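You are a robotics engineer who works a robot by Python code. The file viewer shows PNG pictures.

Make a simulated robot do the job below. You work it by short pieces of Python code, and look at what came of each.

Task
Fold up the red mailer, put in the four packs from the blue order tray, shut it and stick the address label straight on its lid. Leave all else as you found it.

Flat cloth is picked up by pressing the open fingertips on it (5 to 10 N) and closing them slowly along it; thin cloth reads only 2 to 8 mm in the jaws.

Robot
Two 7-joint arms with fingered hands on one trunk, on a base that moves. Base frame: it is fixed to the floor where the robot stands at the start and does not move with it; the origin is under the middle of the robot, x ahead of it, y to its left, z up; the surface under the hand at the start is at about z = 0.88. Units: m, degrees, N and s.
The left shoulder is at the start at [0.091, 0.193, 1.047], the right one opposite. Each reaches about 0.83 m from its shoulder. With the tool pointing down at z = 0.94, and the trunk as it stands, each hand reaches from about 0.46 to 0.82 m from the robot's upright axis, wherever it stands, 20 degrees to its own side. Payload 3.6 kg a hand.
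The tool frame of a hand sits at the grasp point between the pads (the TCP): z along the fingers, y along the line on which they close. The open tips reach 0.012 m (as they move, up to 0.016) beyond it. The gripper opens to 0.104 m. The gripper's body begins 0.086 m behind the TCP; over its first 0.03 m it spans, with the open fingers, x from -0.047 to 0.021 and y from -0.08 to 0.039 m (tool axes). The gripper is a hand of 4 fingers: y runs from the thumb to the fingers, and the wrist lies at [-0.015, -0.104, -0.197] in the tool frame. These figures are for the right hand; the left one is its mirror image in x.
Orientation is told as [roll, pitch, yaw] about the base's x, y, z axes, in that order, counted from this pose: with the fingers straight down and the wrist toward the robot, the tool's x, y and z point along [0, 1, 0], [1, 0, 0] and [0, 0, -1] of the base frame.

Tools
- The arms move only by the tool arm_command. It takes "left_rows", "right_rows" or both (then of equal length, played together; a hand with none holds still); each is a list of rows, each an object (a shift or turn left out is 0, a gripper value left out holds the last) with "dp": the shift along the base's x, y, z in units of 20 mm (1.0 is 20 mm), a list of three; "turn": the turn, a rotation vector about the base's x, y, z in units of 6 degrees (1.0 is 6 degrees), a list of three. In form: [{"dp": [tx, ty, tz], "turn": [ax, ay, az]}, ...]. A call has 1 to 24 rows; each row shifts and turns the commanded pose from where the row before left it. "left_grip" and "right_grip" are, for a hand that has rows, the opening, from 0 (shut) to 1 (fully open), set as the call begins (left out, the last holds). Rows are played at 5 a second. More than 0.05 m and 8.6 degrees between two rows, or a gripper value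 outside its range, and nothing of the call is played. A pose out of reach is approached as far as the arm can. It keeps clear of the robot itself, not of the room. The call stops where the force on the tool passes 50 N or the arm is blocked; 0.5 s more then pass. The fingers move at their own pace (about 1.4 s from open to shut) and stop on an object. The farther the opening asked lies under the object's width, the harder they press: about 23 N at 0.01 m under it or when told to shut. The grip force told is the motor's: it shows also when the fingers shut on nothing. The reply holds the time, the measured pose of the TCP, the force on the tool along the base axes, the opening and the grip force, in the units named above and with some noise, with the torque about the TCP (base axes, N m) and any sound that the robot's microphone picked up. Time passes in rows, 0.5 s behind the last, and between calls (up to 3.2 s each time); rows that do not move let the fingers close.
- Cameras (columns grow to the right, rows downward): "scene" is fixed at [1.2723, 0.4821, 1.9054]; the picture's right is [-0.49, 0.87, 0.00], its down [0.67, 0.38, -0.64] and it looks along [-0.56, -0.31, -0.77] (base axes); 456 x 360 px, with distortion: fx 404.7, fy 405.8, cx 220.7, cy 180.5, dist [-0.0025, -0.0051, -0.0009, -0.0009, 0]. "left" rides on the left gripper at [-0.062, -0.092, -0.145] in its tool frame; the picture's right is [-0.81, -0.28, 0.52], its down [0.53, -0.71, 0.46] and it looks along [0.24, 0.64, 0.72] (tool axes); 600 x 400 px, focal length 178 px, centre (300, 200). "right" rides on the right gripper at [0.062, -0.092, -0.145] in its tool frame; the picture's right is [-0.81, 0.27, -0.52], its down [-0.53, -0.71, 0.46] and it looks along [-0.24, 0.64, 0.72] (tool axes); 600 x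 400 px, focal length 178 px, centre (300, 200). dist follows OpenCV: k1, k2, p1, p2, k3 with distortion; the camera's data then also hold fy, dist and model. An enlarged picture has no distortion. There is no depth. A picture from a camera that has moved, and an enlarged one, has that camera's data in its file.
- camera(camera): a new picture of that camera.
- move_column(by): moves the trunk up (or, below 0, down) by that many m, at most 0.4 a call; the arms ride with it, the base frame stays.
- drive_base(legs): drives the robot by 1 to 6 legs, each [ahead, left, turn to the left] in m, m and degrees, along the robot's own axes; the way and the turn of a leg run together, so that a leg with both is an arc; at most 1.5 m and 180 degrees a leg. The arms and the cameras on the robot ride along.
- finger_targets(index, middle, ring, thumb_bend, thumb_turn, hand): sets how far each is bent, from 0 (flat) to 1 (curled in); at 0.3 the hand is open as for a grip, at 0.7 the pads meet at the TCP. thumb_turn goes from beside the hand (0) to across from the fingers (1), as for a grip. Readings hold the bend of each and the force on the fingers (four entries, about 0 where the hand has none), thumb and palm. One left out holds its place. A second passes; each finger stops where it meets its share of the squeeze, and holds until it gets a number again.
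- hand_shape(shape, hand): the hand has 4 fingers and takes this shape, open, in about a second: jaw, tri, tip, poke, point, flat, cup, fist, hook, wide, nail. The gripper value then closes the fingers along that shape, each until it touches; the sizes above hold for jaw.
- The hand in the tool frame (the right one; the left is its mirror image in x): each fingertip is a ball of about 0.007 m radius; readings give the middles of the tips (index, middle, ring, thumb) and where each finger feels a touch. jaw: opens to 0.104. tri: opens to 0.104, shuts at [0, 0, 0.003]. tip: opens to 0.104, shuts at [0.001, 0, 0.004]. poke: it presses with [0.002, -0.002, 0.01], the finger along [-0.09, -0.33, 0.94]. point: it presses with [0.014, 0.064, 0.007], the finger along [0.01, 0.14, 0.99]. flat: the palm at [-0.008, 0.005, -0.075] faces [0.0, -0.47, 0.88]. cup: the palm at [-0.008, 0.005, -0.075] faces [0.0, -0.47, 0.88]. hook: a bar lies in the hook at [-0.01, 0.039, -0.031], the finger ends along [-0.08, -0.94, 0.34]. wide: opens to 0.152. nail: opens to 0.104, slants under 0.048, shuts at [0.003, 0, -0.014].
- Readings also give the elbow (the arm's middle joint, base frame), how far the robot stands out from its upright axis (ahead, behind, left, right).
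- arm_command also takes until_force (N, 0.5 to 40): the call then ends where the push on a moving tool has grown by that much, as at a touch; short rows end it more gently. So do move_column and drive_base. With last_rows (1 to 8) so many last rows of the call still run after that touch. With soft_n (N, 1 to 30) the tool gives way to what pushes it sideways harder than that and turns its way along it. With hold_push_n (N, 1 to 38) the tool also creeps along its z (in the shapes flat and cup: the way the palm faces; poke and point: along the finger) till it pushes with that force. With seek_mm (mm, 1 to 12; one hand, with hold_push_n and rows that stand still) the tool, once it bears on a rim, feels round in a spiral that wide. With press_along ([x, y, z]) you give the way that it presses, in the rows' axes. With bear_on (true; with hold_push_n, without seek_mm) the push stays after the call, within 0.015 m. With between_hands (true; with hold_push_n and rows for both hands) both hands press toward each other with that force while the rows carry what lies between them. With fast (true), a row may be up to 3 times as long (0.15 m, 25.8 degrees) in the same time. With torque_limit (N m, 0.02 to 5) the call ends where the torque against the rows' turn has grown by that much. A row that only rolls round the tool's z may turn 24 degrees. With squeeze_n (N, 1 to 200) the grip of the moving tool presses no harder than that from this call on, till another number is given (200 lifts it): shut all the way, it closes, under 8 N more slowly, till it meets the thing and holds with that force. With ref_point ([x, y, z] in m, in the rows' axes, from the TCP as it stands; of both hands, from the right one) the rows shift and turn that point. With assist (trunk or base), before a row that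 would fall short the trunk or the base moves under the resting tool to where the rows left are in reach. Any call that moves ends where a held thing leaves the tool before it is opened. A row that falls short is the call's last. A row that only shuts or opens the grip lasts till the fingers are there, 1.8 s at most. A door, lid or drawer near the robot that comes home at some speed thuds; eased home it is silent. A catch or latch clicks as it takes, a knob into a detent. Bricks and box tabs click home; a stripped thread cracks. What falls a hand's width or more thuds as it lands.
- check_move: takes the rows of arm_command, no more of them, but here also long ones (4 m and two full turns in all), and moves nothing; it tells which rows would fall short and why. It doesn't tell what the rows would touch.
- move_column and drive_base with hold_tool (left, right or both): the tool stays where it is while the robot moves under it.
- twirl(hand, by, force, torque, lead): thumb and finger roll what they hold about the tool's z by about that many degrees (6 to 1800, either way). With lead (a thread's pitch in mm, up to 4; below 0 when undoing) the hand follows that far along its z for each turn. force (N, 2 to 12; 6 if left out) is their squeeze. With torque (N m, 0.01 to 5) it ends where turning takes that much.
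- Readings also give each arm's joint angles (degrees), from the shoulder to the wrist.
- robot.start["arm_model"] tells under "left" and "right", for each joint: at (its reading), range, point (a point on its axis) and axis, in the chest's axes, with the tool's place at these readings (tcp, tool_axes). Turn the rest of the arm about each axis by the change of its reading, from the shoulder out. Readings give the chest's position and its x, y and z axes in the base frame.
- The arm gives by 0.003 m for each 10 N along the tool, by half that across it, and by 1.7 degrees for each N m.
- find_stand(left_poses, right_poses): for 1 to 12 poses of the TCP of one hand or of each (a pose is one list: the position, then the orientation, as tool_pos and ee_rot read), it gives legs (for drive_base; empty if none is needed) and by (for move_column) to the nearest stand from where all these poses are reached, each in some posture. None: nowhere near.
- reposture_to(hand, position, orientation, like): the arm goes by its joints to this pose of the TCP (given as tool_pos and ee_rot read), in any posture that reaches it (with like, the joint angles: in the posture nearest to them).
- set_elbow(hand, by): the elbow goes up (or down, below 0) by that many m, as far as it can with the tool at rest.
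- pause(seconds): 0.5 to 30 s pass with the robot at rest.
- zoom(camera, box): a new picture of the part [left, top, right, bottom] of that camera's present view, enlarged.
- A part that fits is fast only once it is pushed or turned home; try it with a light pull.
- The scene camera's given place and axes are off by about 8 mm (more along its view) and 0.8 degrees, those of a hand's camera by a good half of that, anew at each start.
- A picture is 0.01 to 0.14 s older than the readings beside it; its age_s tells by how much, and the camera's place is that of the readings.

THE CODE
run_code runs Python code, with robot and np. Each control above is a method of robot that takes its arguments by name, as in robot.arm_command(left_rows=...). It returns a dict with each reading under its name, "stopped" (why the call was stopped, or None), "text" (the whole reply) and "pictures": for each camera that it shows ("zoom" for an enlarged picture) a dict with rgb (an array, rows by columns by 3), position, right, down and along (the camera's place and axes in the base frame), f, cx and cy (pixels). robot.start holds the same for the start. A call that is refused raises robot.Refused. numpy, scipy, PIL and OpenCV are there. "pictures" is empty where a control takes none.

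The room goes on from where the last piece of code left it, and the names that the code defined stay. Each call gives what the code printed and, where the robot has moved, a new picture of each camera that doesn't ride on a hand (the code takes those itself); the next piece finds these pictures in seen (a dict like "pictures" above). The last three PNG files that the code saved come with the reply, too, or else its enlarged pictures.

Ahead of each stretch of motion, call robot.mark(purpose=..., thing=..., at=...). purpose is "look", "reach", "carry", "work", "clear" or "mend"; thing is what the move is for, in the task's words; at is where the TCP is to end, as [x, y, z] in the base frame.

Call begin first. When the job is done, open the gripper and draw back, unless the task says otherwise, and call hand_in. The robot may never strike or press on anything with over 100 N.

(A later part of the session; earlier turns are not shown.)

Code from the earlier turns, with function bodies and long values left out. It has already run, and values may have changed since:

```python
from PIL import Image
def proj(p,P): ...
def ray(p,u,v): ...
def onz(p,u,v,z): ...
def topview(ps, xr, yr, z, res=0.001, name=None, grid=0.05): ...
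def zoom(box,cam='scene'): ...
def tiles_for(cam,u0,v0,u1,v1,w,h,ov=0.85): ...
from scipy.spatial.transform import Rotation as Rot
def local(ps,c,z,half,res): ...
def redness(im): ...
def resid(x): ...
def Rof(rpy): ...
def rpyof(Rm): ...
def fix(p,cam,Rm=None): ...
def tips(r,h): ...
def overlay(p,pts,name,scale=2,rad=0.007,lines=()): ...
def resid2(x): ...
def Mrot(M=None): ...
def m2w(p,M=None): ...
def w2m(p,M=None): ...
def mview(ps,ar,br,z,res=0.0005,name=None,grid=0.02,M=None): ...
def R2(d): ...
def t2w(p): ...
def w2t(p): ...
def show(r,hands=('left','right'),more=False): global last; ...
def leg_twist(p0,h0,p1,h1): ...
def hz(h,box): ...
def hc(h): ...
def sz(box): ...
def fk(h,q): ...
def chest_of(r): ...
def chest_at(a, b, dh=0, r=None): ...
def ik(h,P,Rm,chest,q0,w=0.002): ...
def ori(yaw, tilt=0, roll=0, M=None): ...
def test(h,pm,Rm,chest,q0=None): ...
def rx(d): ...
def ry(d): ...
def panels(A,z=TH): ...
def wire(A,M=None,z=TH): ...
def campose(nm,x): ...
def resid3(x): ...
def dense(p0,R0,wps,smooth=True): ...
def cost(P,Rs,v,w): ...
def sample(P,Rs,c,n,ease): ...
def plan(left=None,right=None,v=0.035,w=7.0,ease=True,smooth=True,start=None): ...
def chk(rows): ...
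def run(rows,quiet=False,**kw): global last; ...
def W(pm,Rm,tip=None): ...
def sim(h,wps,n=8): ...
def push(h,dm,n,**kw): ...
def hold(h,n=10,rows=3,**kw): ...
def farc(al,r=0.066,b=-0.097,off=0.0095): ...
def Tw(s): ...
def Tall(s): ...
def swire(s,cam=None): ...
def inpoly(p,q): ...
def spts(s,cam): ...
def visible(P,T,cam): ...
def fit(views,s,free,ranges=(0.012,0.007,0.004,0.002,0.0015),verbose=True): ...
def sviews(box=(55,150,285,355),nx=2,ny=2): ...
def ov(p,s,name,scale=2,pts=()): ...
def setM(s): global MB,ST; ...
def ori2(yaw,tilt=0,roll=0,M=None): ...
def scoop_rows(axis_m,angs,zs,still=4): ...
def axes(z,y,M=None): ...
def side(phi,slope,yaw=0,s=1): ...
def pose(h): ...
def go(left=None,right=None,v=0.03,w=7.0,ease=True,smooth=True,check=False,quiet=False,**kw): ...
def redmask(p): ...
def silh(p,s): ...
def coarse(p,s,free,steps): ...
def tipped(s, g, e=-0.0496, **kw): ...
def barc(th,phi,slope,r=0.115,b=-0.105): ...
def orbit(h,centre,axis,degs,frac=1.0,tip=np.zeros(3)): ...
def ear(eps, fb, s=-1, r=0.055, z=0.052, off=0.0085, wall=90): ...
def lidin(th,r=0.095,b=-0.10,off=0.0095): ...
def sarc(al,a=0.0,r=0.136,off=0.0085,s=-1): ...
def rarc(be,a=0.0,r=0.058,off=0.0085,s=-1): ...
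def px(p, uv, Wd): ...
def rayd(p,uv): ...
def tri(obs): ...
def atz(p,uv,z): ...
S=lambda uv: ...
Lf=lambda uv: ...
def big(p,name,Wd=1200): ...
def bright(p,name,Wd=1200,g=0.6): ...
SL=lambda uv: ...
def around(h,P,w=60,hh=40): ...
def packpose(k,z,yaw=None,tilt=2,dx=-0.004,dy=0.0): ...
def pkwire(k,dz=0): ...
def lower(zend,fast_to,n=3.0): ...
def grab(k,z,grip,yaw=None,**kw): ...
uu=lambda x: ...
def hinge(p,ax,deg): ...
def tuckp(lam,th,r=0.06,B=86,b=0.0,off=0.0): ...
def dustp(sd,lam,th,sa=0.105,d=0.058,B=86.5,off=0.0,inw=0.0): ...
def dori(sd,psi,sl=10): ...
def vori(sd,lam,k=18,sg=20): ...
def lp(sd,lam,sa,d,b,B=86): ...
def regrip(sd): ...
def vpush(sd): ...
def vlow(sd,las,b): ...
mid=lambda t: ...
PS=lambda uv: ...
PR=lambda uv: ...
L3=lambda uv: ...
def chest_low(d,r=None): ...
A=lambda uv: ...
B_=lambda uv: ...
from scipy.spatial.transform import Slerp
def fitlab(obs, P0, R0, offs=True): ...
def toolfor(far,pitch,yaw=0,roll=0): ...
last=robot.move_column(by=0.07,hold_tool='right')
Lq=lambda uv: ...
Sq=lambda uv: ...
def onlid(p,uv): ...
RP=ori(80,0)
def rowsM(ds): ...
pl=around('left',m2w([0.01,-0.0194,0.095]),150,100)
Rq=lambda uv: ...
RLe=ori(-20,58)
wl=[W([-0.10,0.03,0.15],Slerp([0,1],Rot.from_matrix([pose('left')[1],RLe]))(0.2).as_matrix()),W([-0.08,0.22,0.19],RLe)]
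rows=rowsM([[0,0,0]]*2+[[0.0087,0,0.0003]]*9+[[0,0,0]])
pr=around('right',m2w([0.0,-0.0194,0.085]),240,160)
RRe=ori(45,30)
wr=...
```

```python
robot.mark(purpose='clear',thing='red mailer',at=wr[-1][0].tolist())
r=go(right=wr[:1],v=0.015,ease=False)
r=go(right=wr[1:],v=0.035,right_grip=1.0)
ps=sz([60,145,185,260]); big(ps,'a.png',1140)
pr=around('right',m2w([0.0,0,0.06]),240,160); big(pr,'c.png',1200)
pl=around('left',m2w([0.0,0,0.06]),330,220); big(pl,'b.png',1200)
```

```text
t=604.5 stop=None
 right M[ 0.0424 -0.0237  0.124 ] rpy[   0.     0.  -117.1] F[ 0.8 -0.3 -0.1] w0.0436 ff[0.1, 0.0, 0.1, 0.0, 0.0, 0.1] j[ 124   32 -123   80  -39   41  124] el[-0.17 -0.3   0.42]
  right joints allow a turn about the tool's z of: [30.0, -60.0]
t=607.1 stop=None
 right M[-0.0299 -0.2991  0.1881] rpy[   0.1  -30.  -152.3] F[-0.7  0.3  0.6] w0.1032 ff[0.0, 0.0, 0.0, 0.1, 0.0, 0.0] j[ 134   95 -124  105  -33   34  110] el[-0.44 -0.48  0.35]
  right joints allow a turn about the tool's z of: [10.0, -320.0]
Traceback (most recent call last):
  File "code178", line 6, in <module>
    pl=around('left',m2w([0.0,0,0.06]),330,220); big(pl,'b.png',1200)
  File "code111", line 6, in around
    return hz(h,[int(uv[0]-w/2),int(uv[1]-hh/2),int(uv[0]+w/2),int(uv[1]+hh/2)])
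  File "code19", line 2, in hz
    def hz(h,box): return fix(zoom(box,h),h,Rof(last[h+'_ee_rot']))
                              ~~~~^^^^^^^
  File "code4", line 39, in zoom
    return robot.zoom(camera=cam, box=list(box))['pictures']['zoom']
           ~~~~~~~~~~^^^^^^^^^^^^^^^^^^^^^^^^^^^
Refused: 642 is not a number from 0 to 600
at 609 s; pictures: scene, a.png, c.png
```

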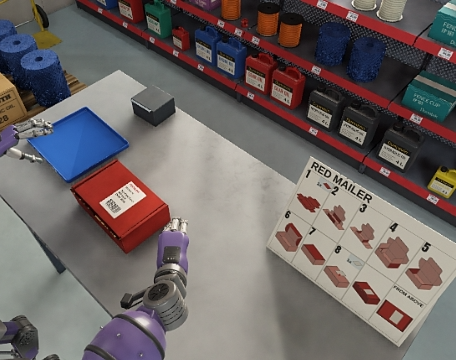

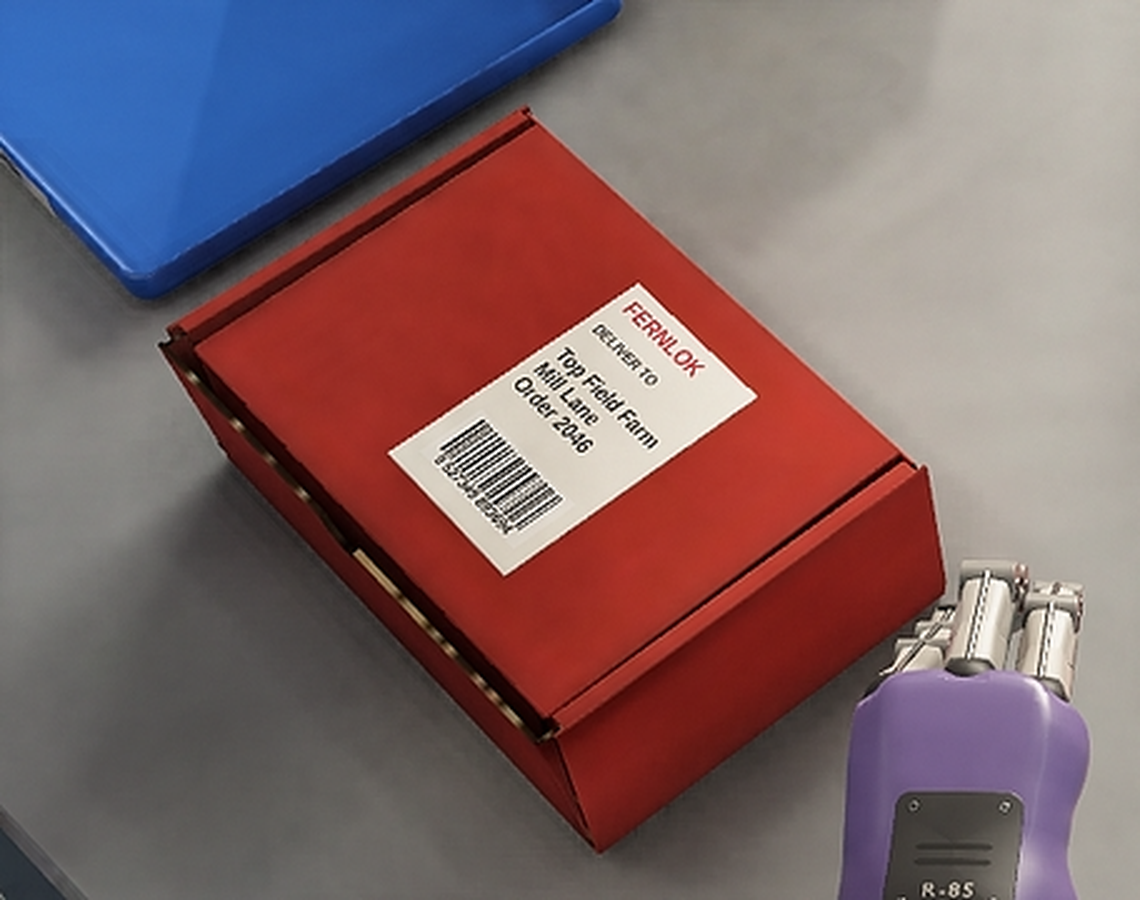

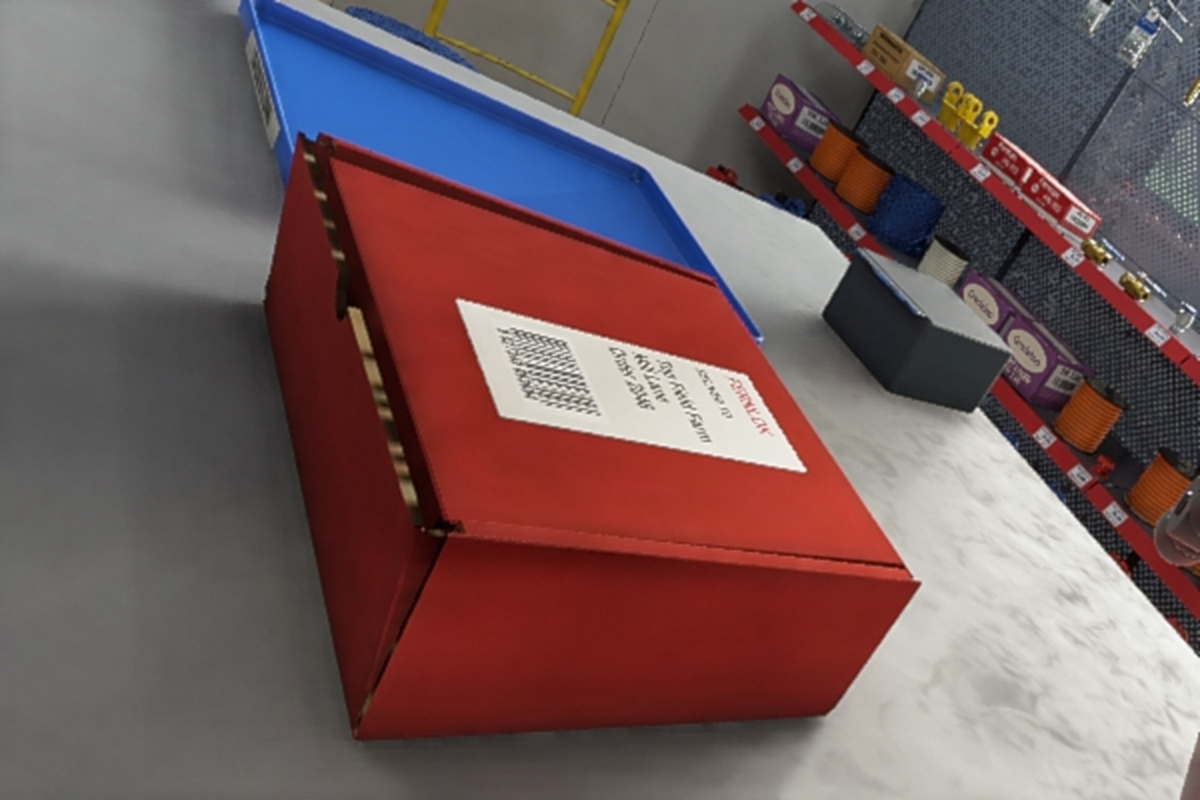

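```python
Sq=lambda uv:(ps,px(ps,uv,1140))
C={k:onlid(*Sq(u)) for k,u in dict(nl=(388,453),nr=(503,575),fr=(756,395),fl=(638,283)).items()}
Dd={k:onlid(*Sq(u)) for k,u in dict(nl=(197,349),nr=(548,718),fr=(903,458),fl=(531,125)).items()}
ang=lambda a,b:round(np.degrees(np.arctan2(b[1]-a[1],b[0]-a[0])),2)
print('label',ang(C['nl'],C['fl']),ang(C['nr'],C['fr']),ang(C['nr'],C['nl'])-90,ang(C['fr'],C['fl'])-90,np.mean(list(C.values()),0).round(4))
print('lid',ang(Dd['nl'],Dd['fl']),ang(Dd['nr'],Dd['fr']),ang(Dd['nr'],Dd['nl'])-90,ang(Dd['fr'],Dd['fl'])-90,np.mean(list(Dd.values()),0).round(4))
now=robot.camera(camera='scene')['pictures']['scene']['rgb']; st=robot.start['pictures']['scene']['rgb']
Image.fromarray(np.concatenate([np.asarray(st),np.asarray(now)],1).astype(np.uint8)).resize((1824,720),Image.LANCZOS).save('a.png')
big(hc('left'),'b.png',1200)
print(last['left_gripper_width'],last['right_gripper_width'],last['left_force'],last['right_force'])
```

```text
label -0.81 -0.78 -0.6800000000000068 -0.5799999999999983 [ 0.0028 -0.0157  0.0803]
lid 0.56 -1.07 0.06999999999999318 0.4399999999999977 [0.0005 0.0013 0.0802]
0.0977 0.1032 [-1.2, 0.0, -0.2] [0.6, -0.5, 0.6]
at 612 s; pictures: a.png, b.png
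```

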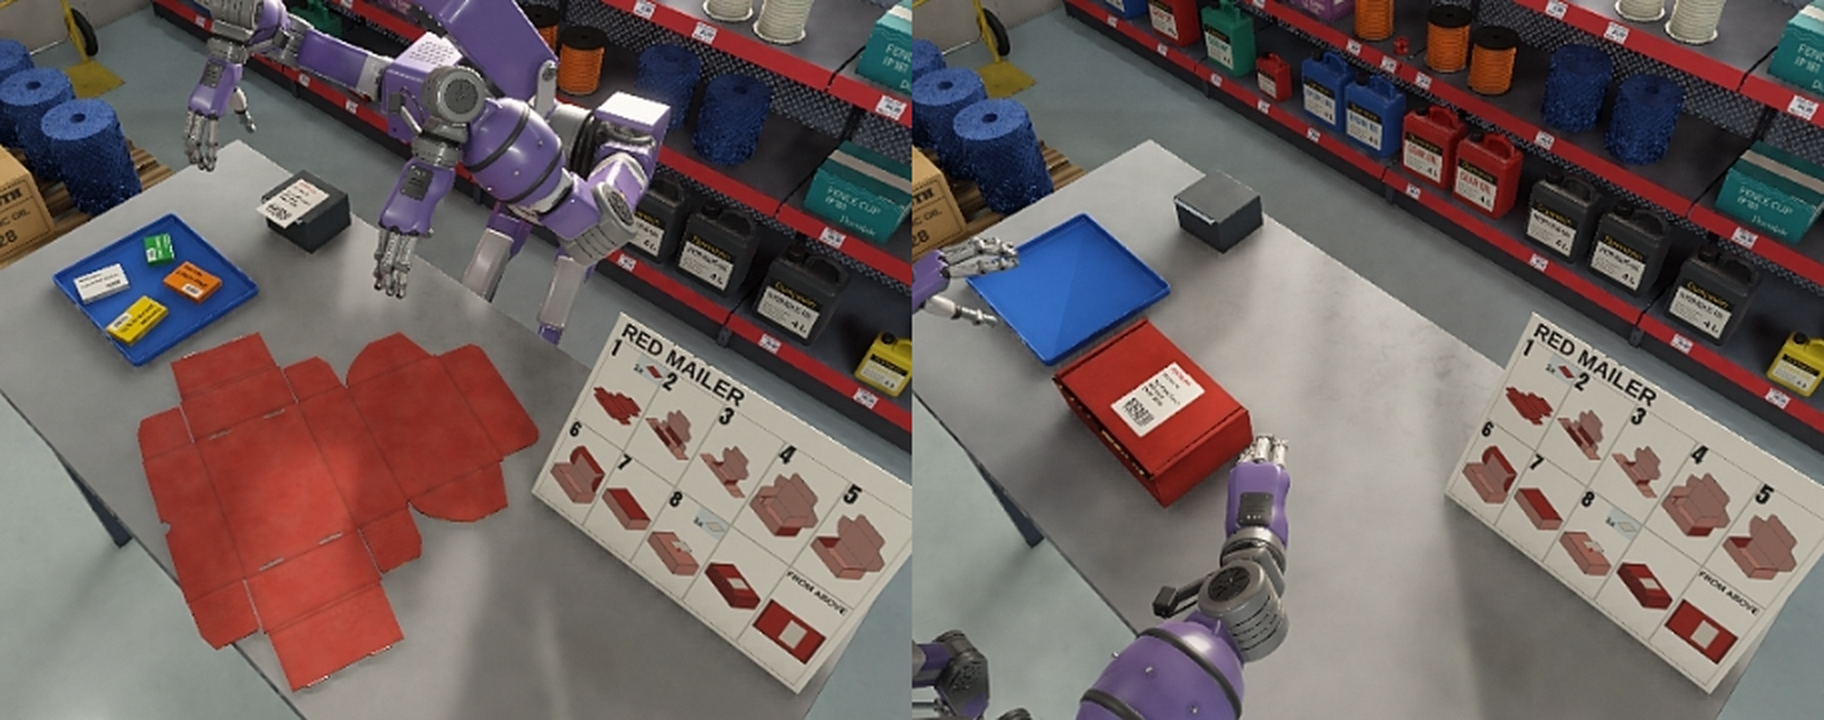

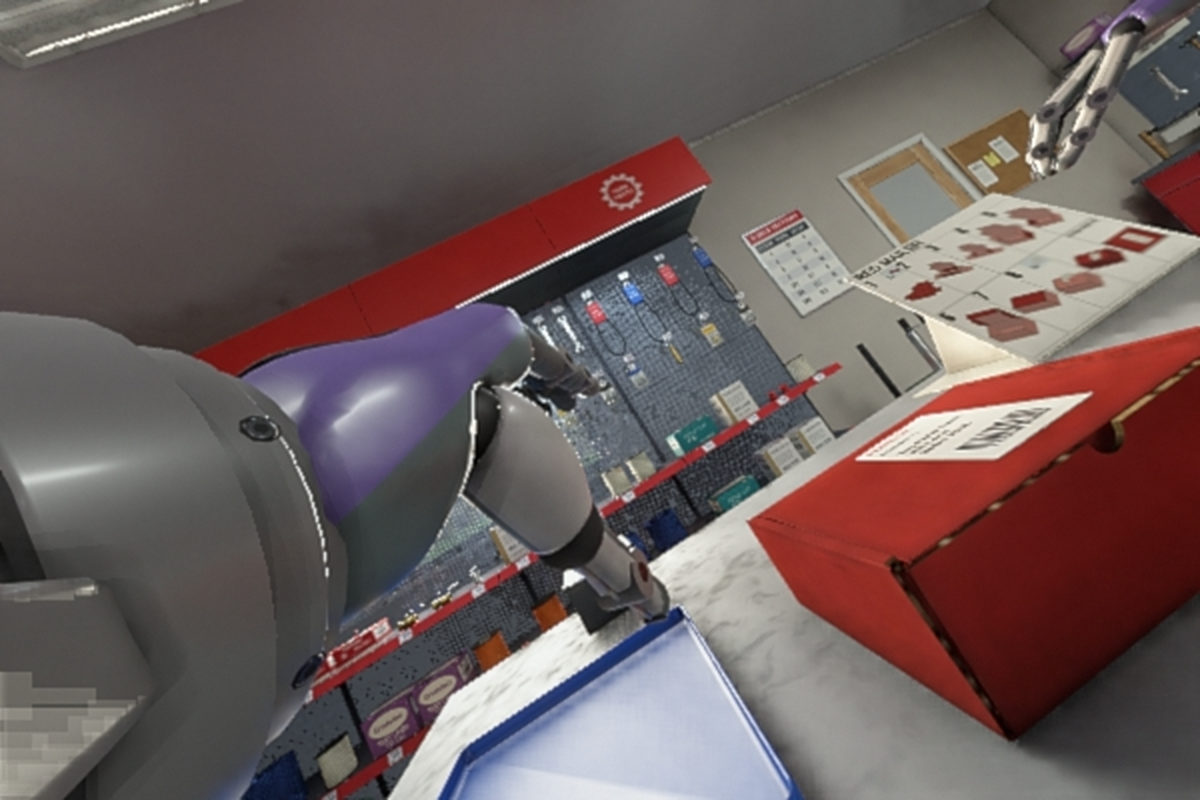

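Request:
hand_in()

```text
Handed in.
```

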